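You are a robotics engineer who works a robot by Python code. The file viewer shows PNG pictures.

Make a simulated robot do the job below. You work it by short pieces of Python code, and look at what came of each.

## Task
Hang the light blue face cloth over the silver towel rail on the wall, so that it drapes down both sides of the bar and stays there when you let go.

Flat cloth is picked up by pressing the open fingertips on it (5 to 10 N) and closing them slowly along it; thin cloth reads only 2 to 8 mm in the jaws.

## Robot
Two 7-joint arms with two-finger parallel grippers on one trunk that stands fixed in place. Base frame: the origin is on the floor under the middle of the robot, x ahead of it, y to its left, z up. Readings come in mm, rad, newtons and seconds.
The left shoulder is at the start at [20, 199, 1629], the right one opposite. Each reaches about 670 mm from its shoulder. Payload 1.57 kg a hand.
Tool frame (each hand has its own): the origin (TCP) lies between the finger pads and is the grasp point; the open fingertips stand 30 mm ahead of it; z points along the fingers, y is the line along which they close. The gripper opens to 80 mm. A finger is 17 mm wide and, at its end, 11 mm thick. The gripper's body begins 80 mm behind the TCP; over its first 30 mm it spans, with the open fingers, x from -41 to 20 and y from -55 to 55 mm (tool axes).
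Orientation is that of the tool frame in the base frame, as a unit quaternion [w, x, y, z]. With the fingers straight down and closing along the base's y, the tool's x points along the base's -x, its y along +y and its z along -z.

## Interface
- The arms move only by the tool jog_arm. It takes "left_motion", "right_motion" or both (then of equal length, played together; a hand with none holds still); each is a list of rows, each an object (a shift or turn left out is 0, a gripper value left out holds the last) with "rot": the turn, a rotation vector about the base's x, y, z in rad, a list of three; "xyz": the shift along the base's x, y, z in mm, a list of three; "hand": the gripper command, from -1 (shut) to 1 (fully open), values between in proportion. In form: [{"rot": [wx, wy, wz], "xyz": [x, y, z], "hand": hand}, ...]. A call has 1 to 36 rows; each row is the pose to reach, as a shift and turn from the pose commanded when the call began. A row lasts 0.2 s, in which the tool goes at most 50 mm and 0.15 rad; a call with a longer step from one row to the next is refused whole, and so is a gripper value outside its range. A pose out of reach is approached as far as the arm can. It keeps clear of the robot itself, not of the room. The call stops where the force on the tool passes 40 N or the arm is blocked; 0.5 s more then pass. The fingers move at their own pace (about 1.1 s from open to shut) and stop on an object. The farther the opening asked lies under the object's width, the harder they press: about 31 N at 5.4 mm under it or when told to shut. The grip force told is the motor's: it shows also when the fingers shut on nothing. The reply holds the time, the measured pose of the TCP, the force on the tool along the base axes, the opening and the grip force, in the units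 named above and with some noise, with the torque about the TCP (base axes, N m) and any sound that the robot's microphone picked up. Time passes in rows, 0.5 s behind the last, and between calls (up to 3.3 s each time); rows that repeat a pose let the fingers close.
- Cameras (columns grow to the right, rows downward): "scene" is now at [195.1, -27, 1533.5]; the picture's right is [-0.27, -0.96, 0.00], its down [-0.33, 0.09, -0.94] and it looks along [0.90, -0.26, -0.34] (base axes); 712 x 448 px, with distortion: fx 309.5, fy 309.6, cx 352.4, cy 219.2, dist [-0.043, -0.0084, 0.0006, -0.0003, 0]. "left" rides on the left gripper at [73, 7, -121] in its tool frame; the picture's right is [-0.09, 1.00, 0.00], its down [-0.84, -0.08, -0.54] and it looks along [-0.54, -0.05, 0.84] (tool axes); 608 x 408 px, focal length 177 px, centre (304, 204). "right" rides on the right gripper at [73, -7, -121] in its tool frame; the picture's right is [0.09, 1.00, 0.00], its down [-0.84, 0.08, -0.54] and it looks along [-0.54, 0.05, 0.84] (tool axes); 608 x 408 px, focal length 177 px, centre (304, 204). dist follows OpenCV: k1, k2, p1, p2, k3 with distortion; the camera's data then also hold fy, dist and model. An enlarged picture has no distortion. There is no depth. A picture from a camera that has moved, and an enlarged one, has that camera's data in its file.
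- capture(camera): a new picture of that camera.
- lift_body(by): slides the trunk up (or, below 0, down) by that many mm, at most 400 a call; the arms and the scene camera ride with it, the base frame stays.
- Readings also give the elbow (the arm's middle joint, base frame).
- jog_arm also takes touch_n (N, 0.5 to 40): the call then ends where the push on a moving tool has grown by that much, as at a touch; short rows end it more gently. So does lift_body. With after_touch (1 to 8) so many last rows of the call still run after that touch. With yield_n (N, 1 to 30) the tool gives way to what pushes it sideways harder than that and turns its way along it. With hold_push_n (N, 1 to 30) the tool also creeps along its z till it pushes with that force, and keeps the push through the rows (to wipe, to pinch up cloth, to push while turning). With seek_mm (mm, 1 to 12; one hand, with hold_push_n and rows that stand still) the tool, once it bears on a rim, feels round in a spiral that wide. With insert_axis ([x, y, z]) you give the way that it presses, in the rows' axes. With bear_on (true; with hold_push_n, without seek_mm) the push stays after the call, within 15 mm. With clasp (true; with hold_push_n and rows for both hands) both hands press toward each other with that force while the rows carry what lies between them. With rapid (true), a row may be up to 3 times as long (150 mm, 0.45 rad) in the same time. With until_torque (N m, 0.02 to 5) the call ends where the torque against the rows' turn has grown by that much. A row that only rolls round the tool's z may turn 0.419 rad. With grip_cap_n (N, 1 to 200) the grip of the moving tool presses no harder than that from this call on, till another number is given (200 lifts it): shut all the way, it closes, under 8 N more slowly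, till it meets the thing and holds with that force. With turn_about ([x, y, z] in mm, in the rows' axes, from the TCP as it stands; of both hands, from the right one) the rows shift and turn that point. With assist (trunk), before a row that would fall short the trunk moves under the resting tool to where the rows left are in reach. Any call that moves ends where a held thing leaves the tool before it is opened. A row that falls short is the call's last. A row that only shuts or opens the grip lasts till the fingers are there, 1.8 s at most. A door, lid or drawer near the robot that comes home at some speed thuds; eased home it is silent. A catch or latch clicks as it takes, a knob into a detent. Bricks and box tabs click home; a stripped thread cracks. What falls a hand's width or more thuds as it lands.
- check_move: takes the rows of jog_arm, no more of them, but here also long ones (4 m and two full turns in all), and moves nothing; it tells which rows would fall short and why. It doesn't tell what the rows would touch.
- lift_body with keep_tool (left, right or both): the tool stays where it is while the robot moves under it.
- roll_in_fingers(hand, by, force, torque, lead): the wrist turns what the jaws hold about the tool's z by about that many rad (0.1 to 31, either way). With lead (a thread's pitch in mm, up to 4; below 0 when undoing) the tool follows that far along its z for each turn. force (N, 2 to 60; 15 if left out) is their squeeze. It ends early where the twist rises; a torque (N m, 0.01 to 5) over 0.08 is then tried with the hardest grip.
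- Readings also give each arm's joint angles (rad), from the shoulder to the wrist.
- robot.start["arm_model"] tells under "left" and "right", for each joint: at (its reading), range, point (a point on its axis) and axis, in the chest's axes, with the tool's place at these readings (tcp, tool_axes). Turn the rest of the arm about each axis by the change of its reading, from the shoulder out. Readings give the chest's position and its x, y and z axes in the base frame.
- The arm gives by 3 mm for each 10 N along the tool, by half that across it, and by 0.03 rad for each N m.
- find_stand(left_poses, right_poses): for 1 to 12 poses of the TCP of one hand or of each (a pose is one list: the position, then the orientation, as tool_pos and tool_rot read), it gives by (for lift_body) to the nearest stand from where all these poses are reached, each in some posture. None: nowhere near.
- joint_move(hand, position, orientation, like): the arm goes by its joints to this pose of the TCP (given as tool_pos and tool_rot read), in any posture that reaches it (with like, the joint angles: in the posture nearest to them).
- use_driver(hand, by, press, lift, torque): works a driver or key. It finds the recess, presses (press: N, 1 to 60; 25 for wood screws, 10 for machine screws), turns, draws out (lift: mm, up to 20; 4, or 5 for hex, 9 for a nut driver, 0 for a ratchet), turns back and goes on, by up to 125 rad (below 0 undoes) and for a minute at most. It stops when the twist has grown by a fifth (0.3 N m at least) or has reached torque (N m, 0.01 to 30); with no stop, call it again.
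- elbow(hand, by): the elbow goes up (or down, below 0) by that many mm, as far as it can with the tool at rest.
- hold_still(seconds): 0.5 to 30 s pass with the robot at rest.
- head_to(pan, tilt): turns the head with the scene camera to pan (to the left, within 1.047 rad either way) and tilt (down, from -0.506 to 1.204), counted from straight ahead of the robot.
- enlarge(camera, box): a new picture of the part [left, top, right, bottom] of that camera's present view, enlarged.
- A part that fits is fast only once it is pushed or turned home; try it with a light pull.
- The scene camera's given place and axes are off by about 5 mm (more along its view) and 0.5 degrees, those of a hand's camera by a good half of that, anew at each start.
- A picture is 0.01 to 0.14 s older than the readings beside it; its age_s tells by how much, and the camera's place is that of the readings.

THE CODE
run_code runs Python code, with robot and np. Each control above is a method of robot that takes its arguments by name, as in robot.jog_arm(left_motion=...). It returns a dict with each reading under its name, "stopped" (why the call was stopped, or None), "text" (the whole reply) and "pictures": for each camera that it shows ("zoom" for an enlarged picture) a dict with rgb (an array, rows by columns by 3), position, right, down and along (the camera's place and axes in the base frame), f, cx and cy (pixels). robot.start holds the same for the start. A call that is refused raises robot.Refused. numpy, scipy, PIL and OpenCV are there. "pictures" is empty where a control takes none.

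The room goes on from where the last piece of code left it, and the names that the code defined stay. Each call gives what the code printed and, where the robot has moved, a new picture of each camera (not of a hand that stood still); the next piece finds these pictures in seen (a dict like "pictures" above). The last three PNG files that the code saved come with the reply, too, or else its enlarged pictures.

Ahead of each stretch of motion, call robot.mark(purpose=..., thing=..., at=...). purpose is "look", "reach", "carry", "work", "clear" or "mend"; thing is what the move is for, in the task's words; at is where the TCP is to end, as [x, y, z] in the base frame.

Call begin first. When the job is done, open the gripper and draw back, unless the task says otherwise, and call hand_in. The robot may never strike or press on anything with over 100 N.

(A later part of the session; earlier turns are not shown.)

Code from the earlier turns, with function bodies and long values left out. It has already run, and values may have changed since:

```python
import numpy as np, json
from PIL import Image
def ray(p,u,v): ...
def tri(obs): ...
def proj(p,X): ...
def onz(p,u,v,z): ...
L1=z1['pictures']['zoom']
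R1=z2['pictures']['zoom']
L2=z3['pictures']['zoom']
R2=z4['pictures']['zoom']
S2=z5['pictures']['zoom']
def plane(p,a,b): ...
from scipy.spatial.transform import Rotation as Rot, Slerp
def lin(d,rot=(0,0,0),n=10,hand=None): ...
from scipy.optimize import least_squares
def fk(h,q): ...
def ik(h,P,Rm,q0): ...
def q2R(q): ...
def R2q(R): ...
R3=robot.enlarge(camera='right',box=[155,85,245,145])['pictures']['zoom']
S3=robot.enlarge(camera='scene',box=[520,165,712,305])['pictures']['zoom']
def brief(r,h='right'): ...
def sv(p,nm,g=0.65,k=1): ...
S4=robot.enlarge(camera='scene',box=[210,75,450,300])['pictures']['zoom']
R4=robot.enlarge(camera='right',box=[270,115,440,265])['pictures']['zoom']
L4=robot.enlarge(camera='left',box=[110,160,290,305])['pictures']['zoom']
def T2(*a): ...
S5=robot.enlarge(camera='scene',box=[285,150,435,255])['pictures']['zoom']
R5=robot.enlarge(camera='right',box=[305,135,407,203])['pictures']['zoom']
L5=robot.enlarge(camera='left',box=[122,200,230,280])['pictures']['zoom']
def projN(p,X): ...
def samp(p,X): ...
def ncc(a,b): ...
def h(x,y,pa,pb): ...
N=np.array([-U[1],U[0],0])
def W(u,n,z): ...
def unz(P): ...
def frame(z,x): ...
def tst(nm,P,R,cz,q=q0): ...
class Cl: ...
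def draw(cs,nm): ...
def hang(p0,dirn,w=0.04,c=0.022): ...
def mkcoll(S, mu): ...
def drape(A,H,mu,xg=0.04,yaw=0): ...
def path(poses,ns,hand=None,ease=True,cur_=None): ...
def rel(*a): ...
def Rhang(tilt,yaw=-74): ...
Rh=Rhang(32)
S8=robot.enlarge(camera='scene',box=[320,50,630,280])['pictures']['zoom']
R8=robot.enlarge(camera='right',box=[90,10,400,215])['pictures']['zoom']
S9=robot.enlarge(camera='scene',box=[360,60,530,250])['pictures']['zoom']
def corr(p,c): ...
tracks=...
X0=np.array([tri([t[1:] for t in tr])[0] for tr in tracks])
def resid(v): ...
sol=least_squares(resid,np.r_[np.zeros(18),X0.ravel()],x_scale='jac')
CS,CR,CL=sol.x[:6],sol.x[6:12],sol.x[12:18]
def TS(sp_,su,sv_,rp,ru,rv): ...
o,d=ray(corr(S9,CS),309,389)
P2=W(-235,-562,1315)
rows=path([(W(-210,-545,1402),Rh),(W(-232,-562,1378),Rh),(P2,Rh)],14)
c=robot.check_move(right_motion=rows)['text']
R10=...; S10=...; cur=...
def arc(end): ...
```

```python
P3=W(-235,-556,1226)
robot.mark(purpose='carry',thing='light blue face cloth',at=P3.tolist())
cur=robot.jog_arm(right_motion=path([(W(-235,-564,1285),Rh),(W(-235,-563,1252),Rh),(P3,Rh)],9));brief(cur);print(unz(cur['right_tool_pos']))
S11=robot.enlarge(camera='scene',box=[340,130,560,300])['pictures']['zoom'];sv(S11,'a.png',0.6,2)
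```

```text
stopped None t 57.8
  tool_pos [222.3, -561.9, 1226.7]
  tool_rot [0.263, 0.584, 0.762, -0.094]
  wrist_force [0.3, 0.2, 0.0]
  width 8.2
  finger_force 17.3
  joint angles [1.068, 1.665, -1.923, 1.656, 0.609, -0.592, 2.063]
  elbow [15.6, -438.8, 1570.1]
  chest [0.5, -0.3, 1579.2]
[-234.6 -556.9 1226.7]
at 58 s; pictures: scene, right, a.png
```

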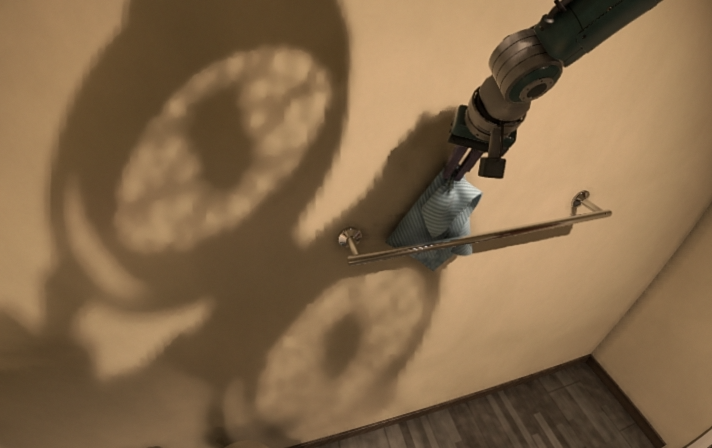

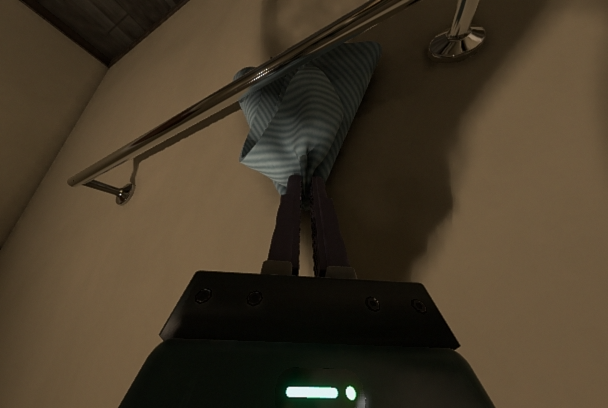

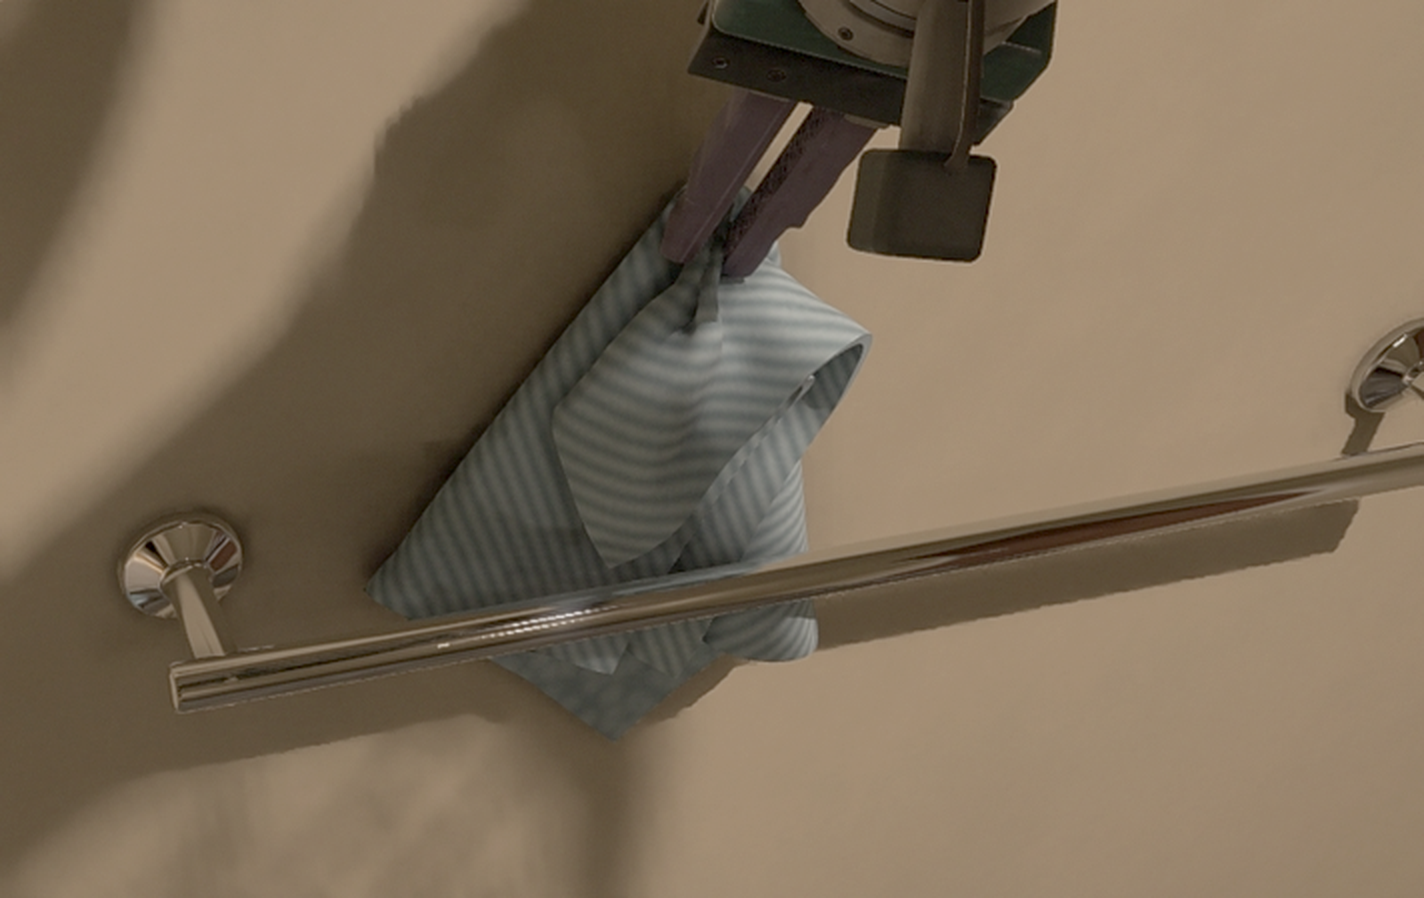

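```python
P4=W(-235,-455,1005)
ps=[(W(-235,-535,1211),Rh),(W(-235,-487,1189),Rhang(34,-68)),(W(-235,-440,1145),Rhang(36,-61)),(W(-235,-422,1088),Rhang(36,-55)),(W(-235,-436,1032),Rhang(34,-50)),(P4,Rhang(32,-48))]
rows=path(ps,20);c=robot.check_move(right_motion=rows)['text'];print(c)
if c.startswith('every'):
    robot.mark(purpose='carry',thing='light blue face cloth',at=P4.tolist())
    cur=robot.jog_arm(right_motion=rows);brief(cur);print(unz(cur['right_tool_pos']))
    S12=robot.enlarge(camera='scene',box=[340,170,560,340])['pictures']['zoom'];sv(S12,'a.png',0.6,2)
```

```text
every row is in reach
stopped None t 62.2
  tool_pos [151.1, -486.6, 1006.5]
  tool_rot [0.259, 0.395, 0.875, -0.104]
  wrist_force [0.1, 0.0, 0.3]
  width 8.1
  finger_force 17.1
  joint angles [0.049, 0.796, -1.335, 0.677, -0.806, -0.339, 3.032]
  elbow [35.9, -350.3, 1392.1]
  chest [-0.1, -0.2, 1580.1]
[-232.8 -453.2 1006.5]
at 63 s; pictures: scene, right, a.png
```

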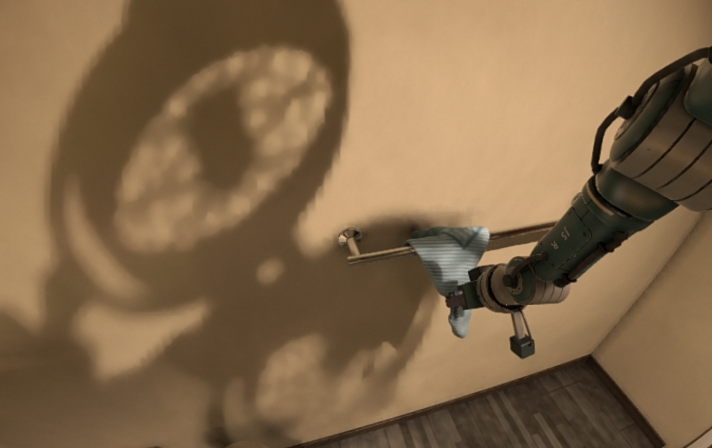

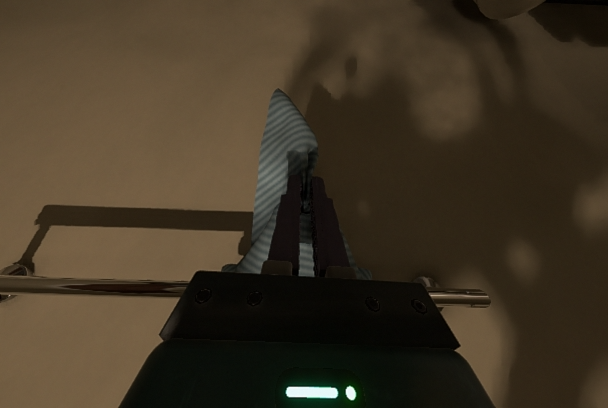

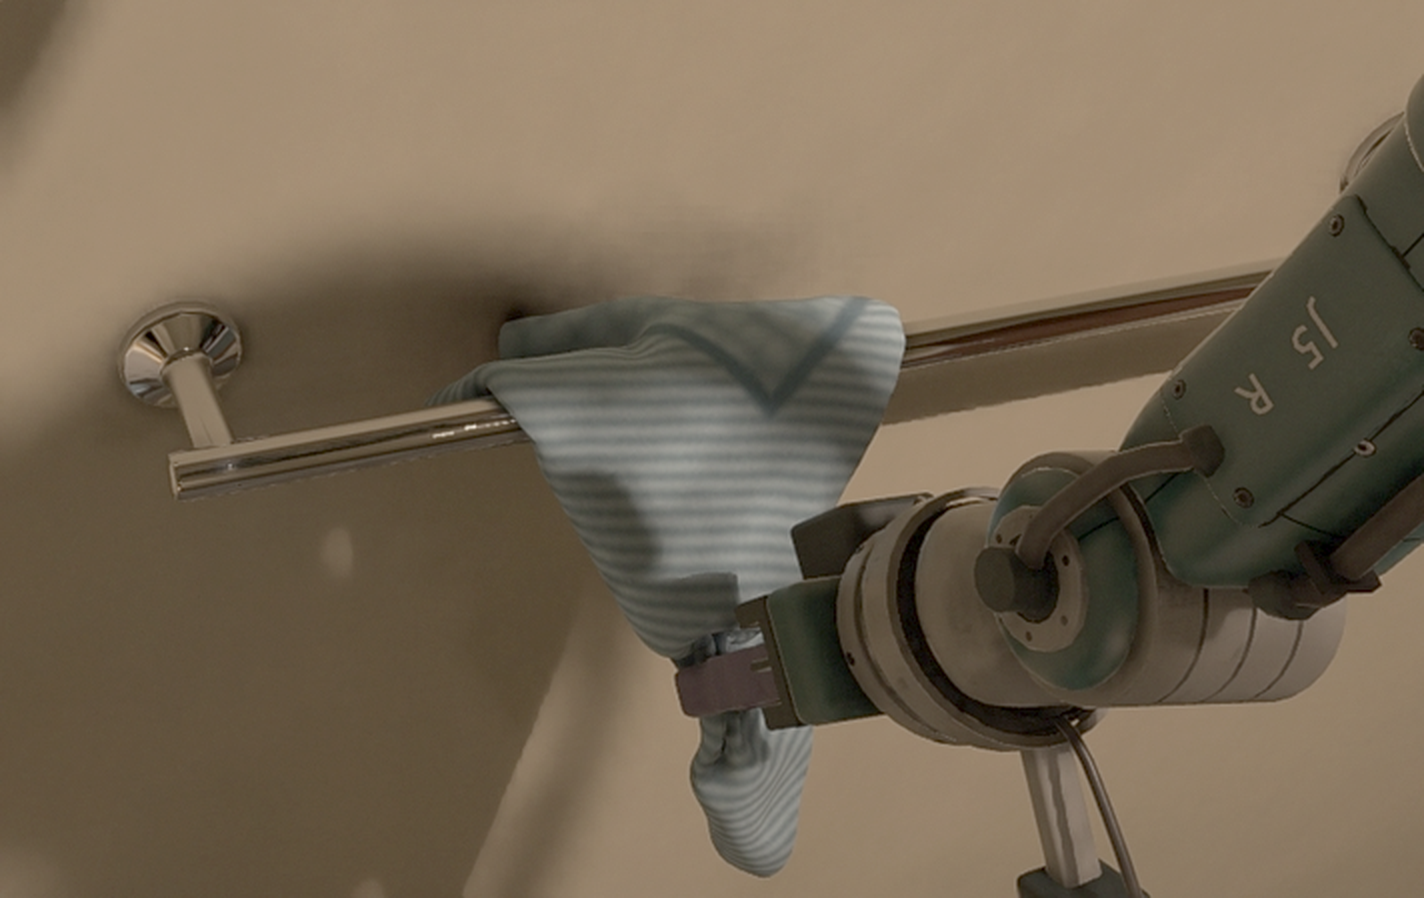

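```python
S13=robot.enlarge(camera='scene',box=[390,210,510,290])['pictures']['zoom'];sv(S13,'a.png',0.5,2)
R13=robot.enlarge(camera='right',box=[190,70,430,300])['pictures']['zoom'];sv(R13,'b.png',0.45,2)
```

```text
at 63 s; pictures: a.png, b.png
```

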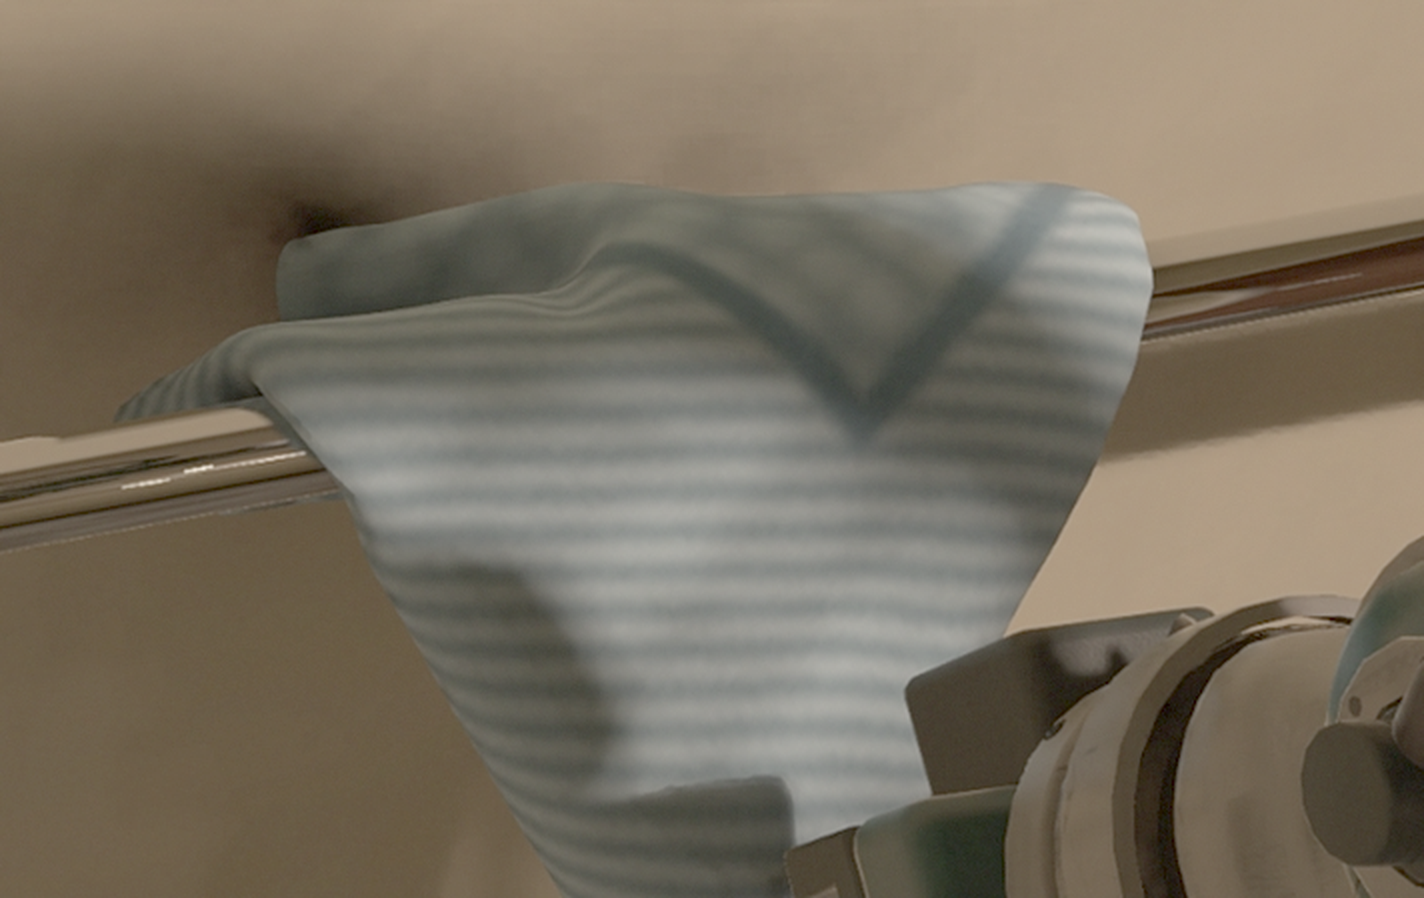

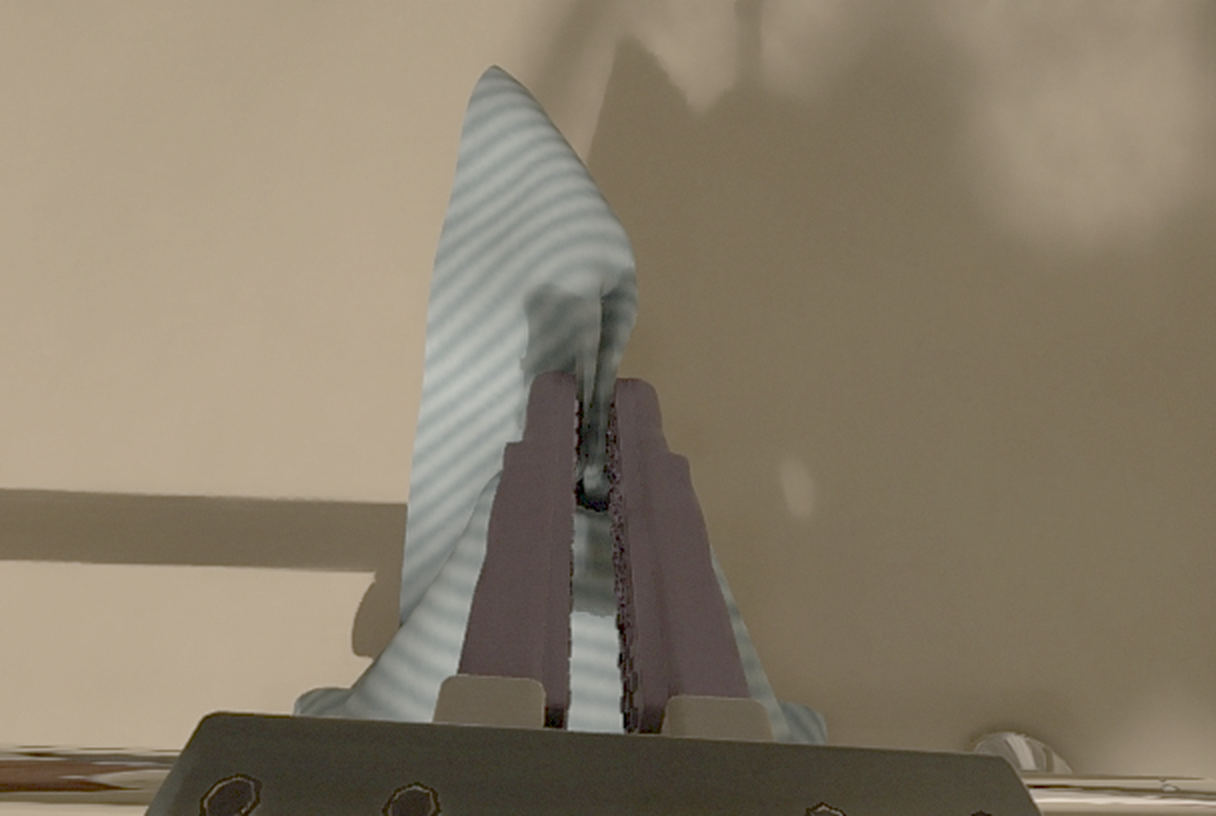

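```python
def crop(p,box,k=4):
    a=p['rgb'][box[1]:box[3],box[0]:box[2]].astype(float);lo,hi=np.percentile(a,1),np.percentile(a,85)
    im=Image.fromarray((np.clip((a-lo)/(hi-lo),0,1)**0.8*255).astype(np.uint8));return im.resize((im.width*k,im.height*k),Image.LANCZOS)
ims=[crop(S9,(170,280,450,400)),crop(S10,(140,200,420,320)),crop(S11,(160,260,440,380))]
im=Image.new('RGB',(1120,1440))
for i,a_ in enumerate(ims):im.paste(a_,(0,480*i))
im.save('a.png')
def onn(p,u,v,n):
    o,d=ray(p,u,v);return unz(o+d*(n-o@N)/(d@N))
Sc=corr(S13,CS)
for nm,u,v in(('corner',865,445),('loopL',285,245),('top',600,183),('topR',1060,183),('Lflute',115,418),('Ltop',250,330)):
    print(nm,[onn(Sc,u/2,v/2,n).tolist() for n in(-515,-536,-570,-600)])
print('tip',TS(S12,768,876,R13,495,66))
Rc=corr(R13,CR)
for nm,u,v in(('Rfl',300,692),('Lfl',815,708)):print(nm,[onn(Rc,u/2,v/2,n).tolist() for n in(-550,-570,-600)])
```

```text
corner [[-260.3, -515.0, 1074.2], [-278.3, -536.0, 1051.7], [-307.4, -570.0, 1015.2], [-333.1, -600.0, 982.9]]
loopL [[-146.0, -515.0, 1139.8], [-157.4, -536.0, 1121.0], [-175.9, -570.0, 1090.6], [-192.2, -600.0, 1063.7]]
top [[-197.8, -515.0, 1142.2], [-212.2, -536.0, 1123.5], [-235.5, -570.0, 1093.3], [-256.1, -600.0, 1066.7]]
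topR [[-282.3, -515.0, 1126.6], [-301.6, -536.0, 1107.0], [-332.7, -570.0, 1075.4], [-360.2, -600.0, 1047.4]]
Lflute [[-121.7, -515.0, 1109.9], [-131.7, -536.0, 1089.4], [-147.9, -570.0, 1056.2], [-162.2, -600.0, 1026.9]]
Ltop [[-142.4, -515.0, 1123.6], [-153.6, -536.0, 1103.9], [-171.7, -570.0, 1072.0], [-187.7, -600.0, 1043.8]]
tip (array([-265.7, -445.7,  883.4]), [0.9, 0.9])
Rfl [[-327.0, -550.0, 1049.0], [-335.1, -570.0, 1047.2], [-347.1, -600.0, 1044.6]]
Lfl [[-154.2, -550.0, 1049.3], [-146.7, -570.0, 1047.5], [-135.6, -600.0, 1045.0]]
at 63 s; pictures: a.png
```

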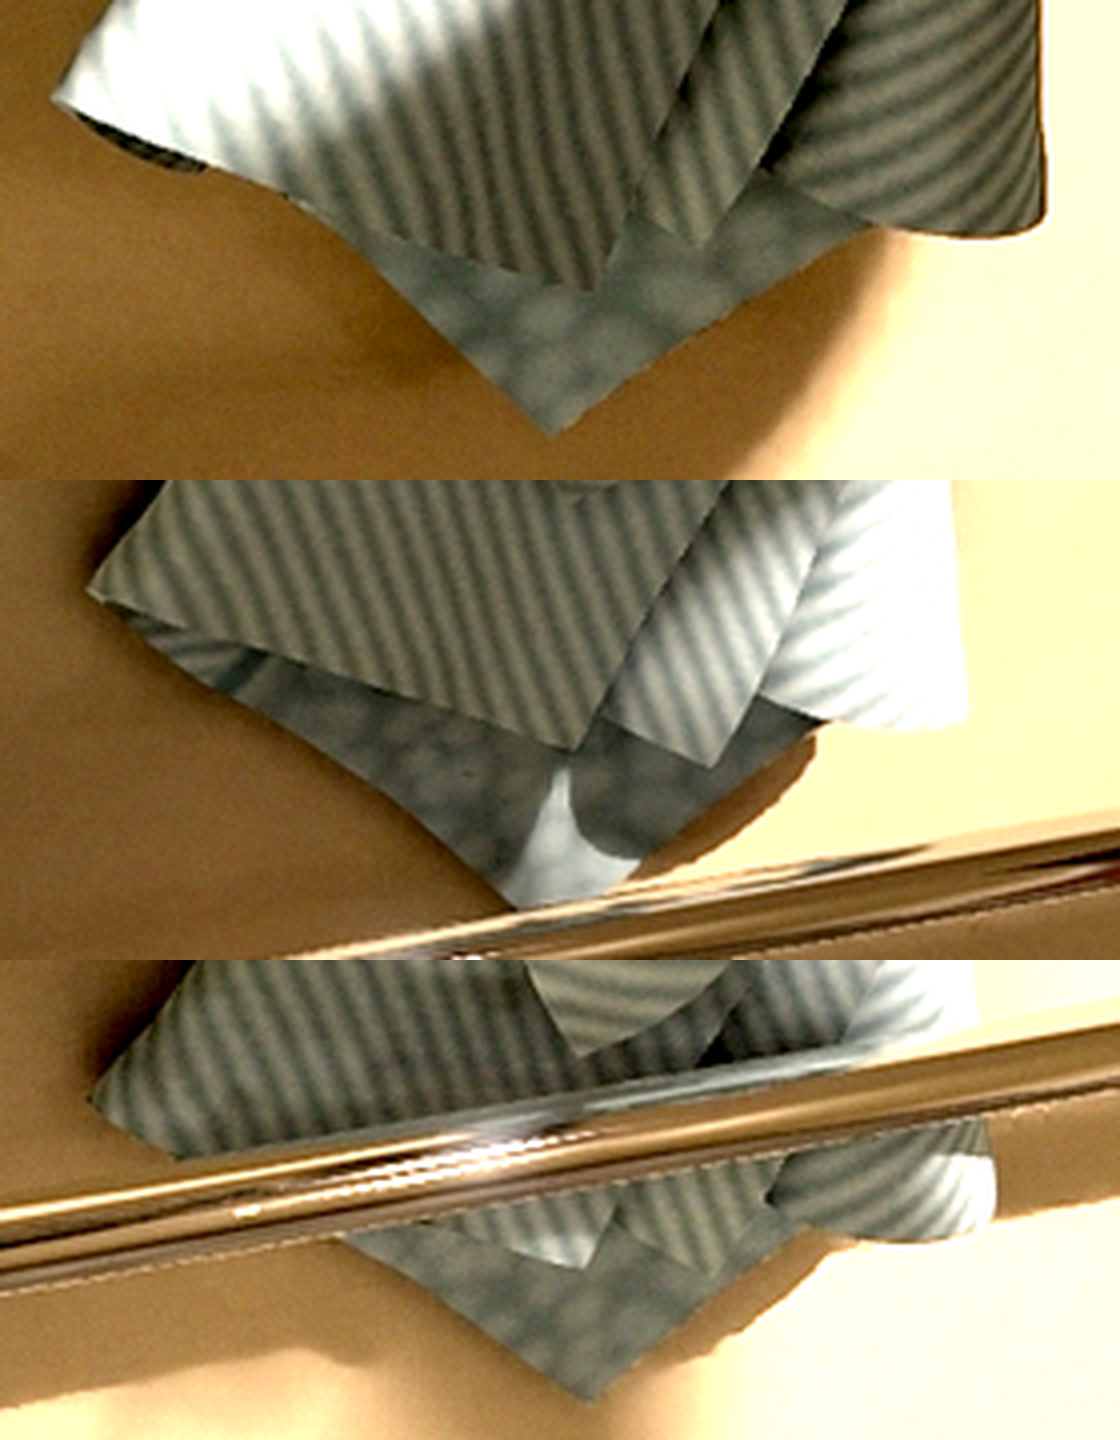

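```python
Rk=Rhang(32,-48);zk=Rk.as_matrix()[:,2]
def inv(phi,L0,u=-235):
    f=np.radians(phi);L=L0-12*f
    return W(u,-536-12*np.cos(f)+L*np.sin(f),1076+12*np.sin(f)+L*np.cos(f))-30*zk
ps=[(inv(115,135),Rk),(inv(85,132),Rk),(inv(55,128),Rk),(inv(25,119),Rk)]
print([unz(p) for p,_ in ps])
rows=path(ps,13);c=robot.check_move(right_motion=rows)['text'];print(c)
if c.startswith('every'):
    robot.mark(purpose='mend',thing='light blue face cloth',at=ps[-1][0].tolist())
    cur=robot.jog_arm(right_motion=rows);brief(cur);print(unz(cur['right_tool_pos']))
    S14=robot.enlarge(camera='scene',box=[370,180,530,300])['pictures']['zoom'];sv(S14,'a.png',0.55,2)
    R14=robot.enlarge(camera='right',box=[170,30,440,230])['pictures']['zoom'];sv(R14,'b.png',0.5,2)
```

```text
[array([-234.7, -414.5, 1065.4]), array([-234.7, -407.4, 1123.3]), array([-234.7, -431.6, 1178.1]), array([-234.7, -482.9, 1209.6])]
every row is in reach
stopped None t 65.6
  tool_pos [171.0, -510.3, 1207.7]
  tool_rot [0.252, 0.391, 0.879, -0.107]
  wrist_force [-0.3, -0.7, -0.9]
  width 8.1
  finger_force 17.0
  joint angles [-0.182, 1.761, -1.105, 1.902, -0.148, -0.572, 2.578]
  elbow [36.6, -438.0, 1600.2]
  chest [-0.1, -0.2, 1580.1]
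[-235.1 -484.1 1207.7]
at 67 s; pictures: scene, right, a.png, b.png
```

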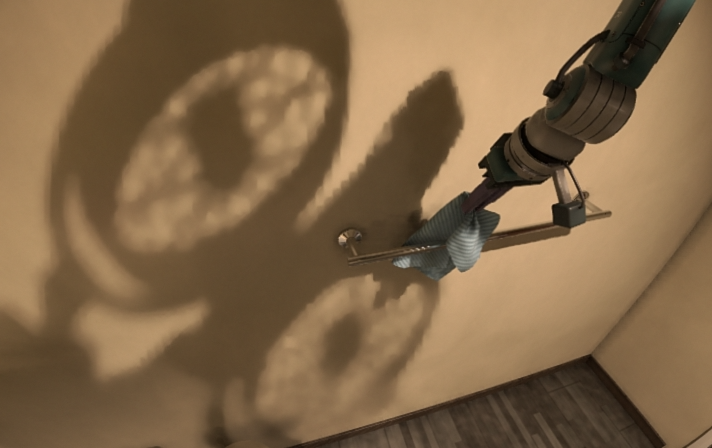

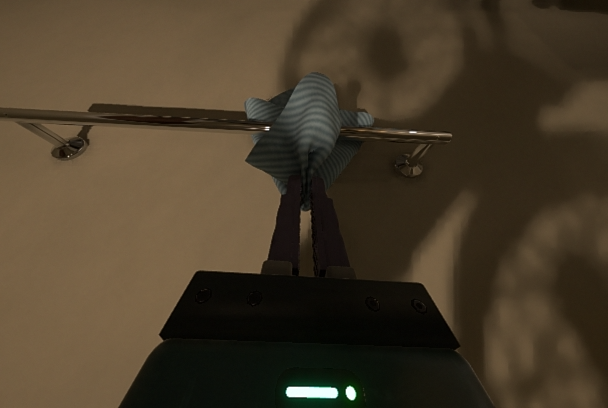

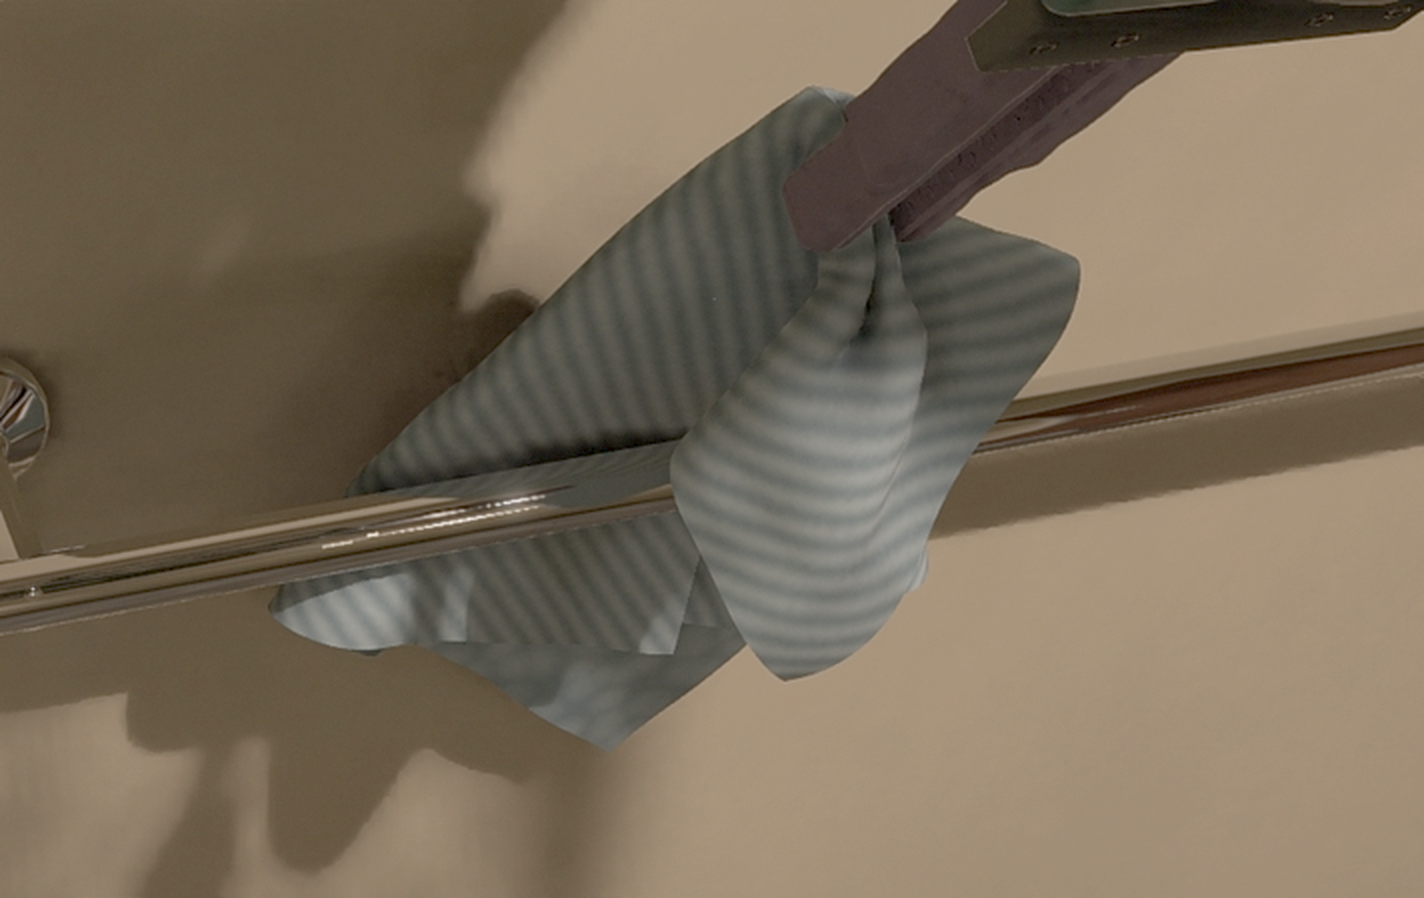

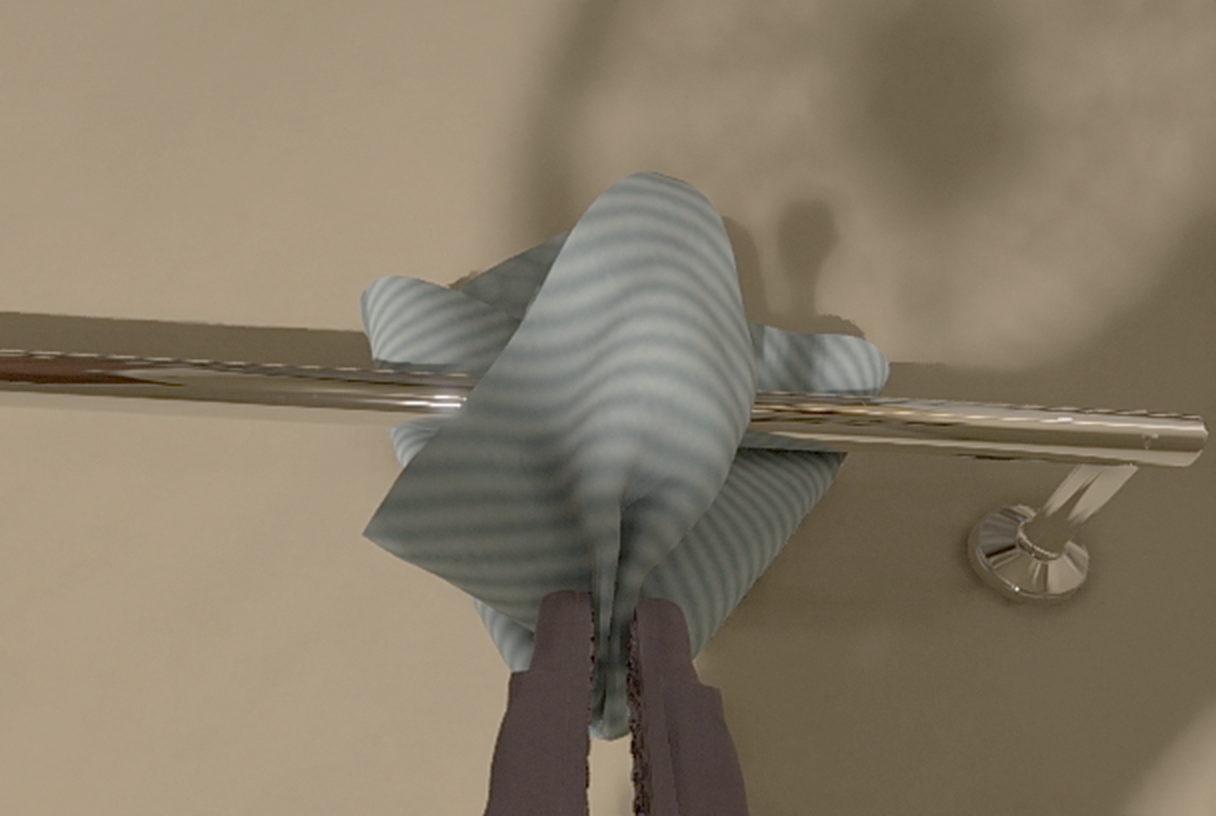

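```python
print('far now',[onn(corr(S14,CS),305,375,n).tolist() for n in(-570,-585,-600)]);print('far before',[onn(corr(S11,CS),309,371,n).tolist() for n in(-585,-600)])
ps=[(inv(32,108),Rk),(inv(60,109),Rk),(inv(90,113),Rk),(inv(120,117),Rk),(inv(148,120),Rk)]
print([unz(p) for p,_ in ps])
rows=path(ps,15);c=robot.check_move(right_motion=rows)['text'];print(c)
if c.startswith('every'):
    robot.mark(purpose='carry',thing='light blue face cloth',at=ps[-1][0].tolist())
    cur=robot.jog_arm(right_motion=rows);brief(cur);print(unz(cur['right_tool_pos']))
    S15=robot.enlarge(camera='scene',box=[340,170,560,340])['pictures']['zoom'];sv(S15,'a.png',0.55,2)
    R15=robot.enlarge(camera='right',box=[170,60,450,300])['pictures']['zoom'];sv(R15,'b.png',0.45,2)
```

```text
far now [[-259.8, -570.0, 928.6], [-270.9, -585.0, 909.4], [-282.1, -600.0, 890.2]]
far before [[-256.1, -585.0, 944.5], [-266.7, -600.0, 926.6]]
[array([-234.7, -476.6, 1193.7]), array([-234.7, -442.6, 1160. ]), array([-234.7, -426. , 1113.4]), array([-234.7, -434.5, 1065.9]), array([-234.7, -462.8, 1032.3])]
every row is in reach
stopped None t 69.9
  tool_pos [155.2, -495.0, 1033.8]
  tool_rot [0.255, 0.393, 0.878, -0.103]
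  wrist_force [0.6, 0.1, 0.5]
  width 8.1
  finger_force 16.9
  joint angles [-0.037, 0.967, -1.192, 0.967, -0.557, -0.38, 2.705]
  elbow [25.2, -383.9, 1426.2]
  chest [-0.1, 0.7, 1581.3]
[-235.7 -462.1 1033.8]
at 70 s; pictures: scene, right, a.png, b.png
```

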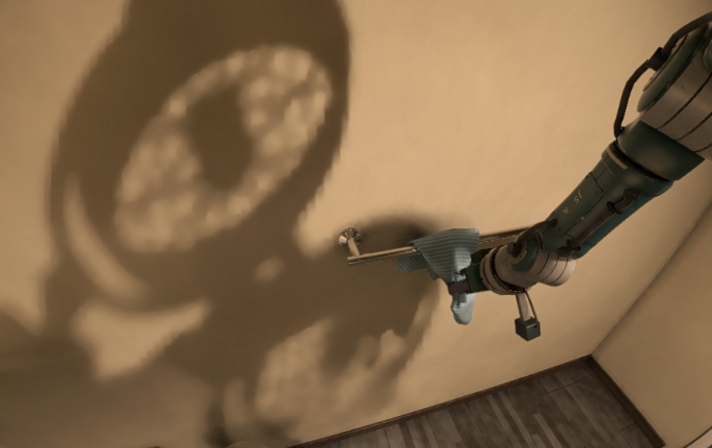

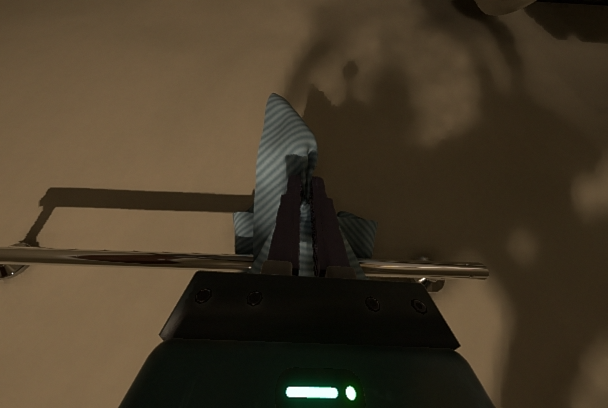

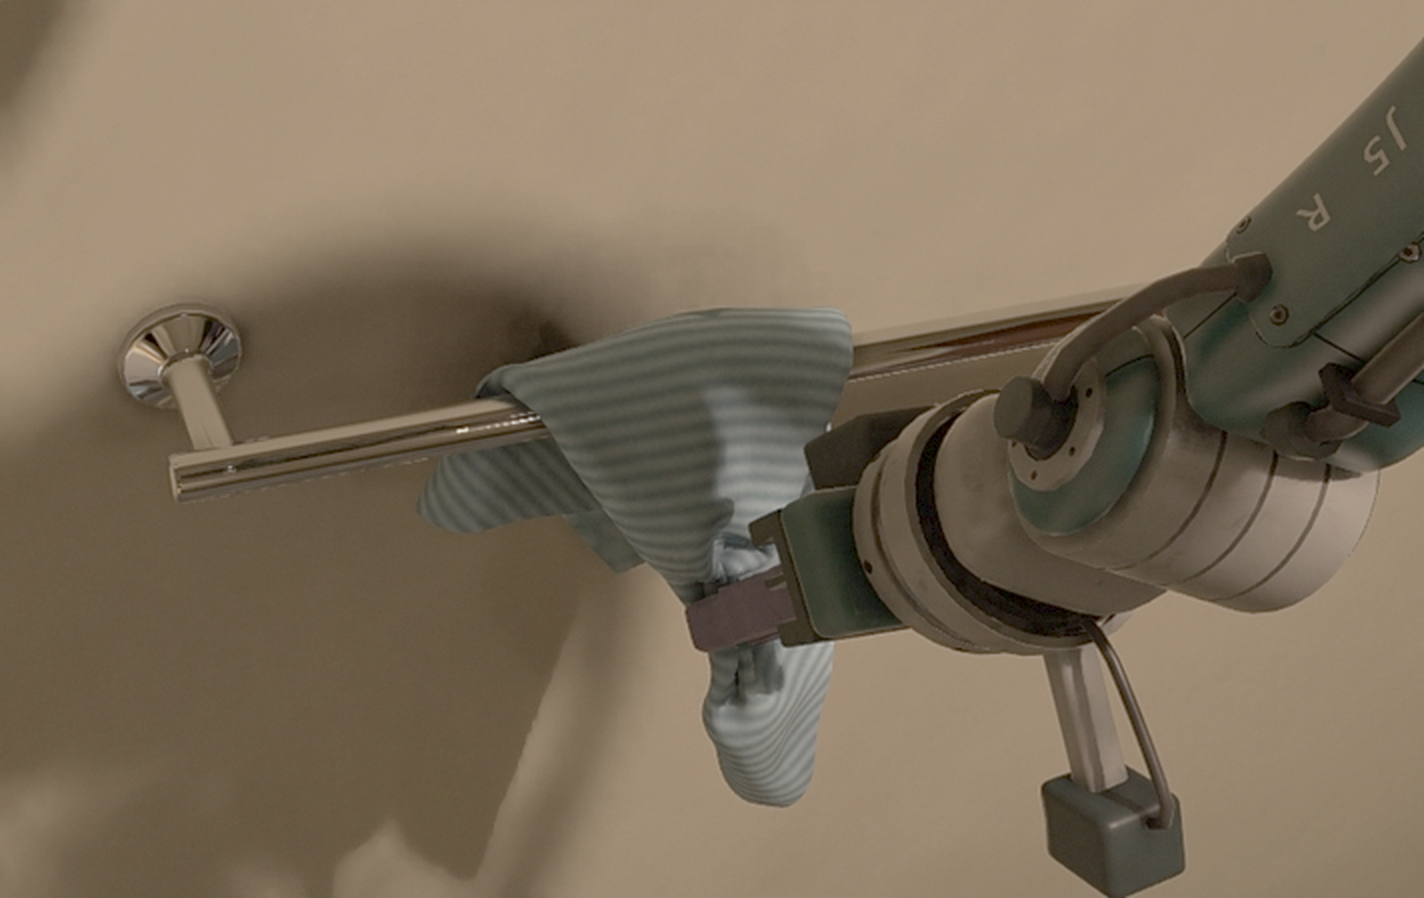

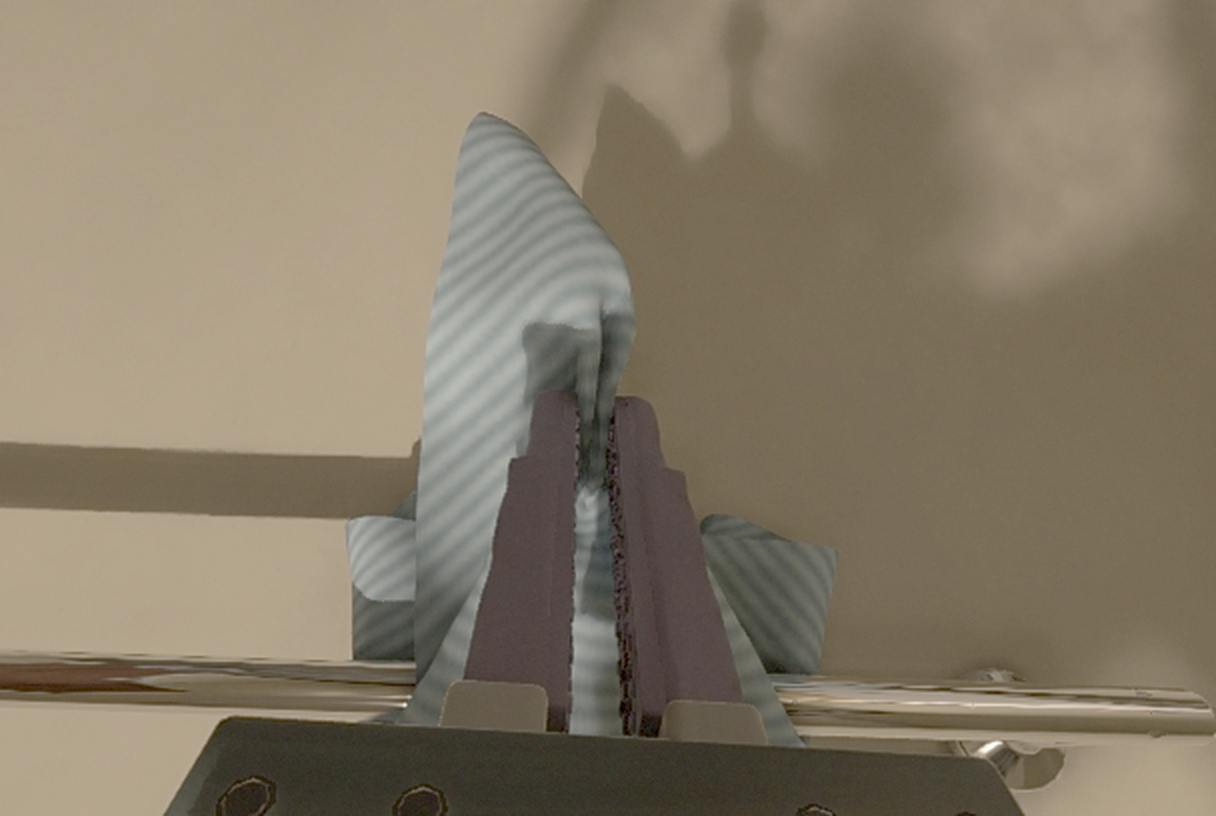

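```python
print('left flute',TS(S15,416,512,R15,837,550));print('tip',TS(S15,788,806,R15,481,113))
Rc=corr(R15,CR)
for nm,u,v in(('Rfl',348,522),('Lfl',837,550),('Lmid',715,515)):print(nm,[onn(Rc,u/2,v/2,n).tolist() for n in(-550,-570,-600)])
```

```text
left flute (array([-141.1, -551.1, 1019.3]), [0.1, 0.1])
tip (array([-275.3, -458.9,  912.2]), [0.6, 0.6])
Rfl [[-326.0, -550.0, 1015.9], [-334.0, -570.0, 1008.2], [-345.9, -600.0, 996.7]]
Lfl [[-141.7, -550.0, 1019.8], [-132.4, -570.0, 1012.5], [-118.3, -600.0, 1001.4]]
Lmid [[-187.3, -550.0, 1007.4], [-182.2, -570.0, 998.9], [-174.6, -600.0, 986.1]]
at 70 s; pictures: none, as the robot has not moved
```

```python
d0=W(0,-5,-7)
rows=[{'xyz':(d0*a).tolist(),'hand':h_} for a,h_ in((0.4,-1),(0.8,-1),(1,-0.6),(1,-0.3),(1,0),(1,0.3),(1,0.4))]
for t in np.linspace(0,1,11)[1:]:
    a=t*t*(3-2*t);rows.append({'xyz':(d0+W(0,115,70)*a).tolist(),'hand':float(min(1,0.4+1.2*a))})
c=robot.check_move(right_motion=rows)['text'];print(c)
if c.startswith('every'):
    robot.mark(purpose='clear',thing='light blue face cloth',at=(np.array(cur['right_tool_pos'])+rows[-1]['xyz']).tolist())
    cur=robot.jog_arm(right_motion=rows);print(cur['text']);print(unz(cur['right_tool_pos']))
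    S16=robot.enlarge(camera='scene',box=[340,190,560,360])['pictures']['zoom'];sv(S16,'a.png',0.55,2)
    R16=robot.enlarge(camera='right',box=[200,100,420,290])['pictures']['zoom'];sv(R16,'b.png',0.45,2)
```

```text
every row is in reach
t: 74.4
left_tool_pos: [237.3, 167.2, 1236.9]
left_tool_rot: [0.0, 0.0, 1.0, 0.0]
left_wrist_force: [0.7, 0.5, -1.0]
left_torque: [0.03, -0.03, -0.01]
left_width: 80.1
left_finger_force: 0.2
left_joint angles: [0.826, 0.897, -1.351, 2.19, 0.986, -1.525, 1.255]
left_elbow: [145.7, 372.2, 1471.6]
right_tool_pos: [78.5, -417.2, 1097.6]
right_tool_rot: [0.254, 0.394, 0.877, -0.104]
right_wrist_force: [0.4, 0.9, 0.4]
right_torque: [0.0, 0.01, -0.02]
right_width: 80.0
right_finger_force: 0.1
right_joint angles: [-0.454, 1.22, -1.073, 1.742, -0.541, -0.916, 2.674]
right_elbow: [-11.7, -416.2, 1481.8]
right joints allow a turn about the tool's z of: [0.349, -6.109]
trunk travel left (down, up): [-955.0, 285.0]
chest position: [-0.1, 0.7, 1581.3]
chest axes: [[1.0, 0.0, 0.0], [0.0, 1.0, 0.0], [0.0, 0.0, 1.0]]
head pan, tilt: [-1.038, 0.648]
stops so far: 1
[-236.  -352.9 1097.6]
at 74 s; pictures: scene, right, a.png, b.png
```

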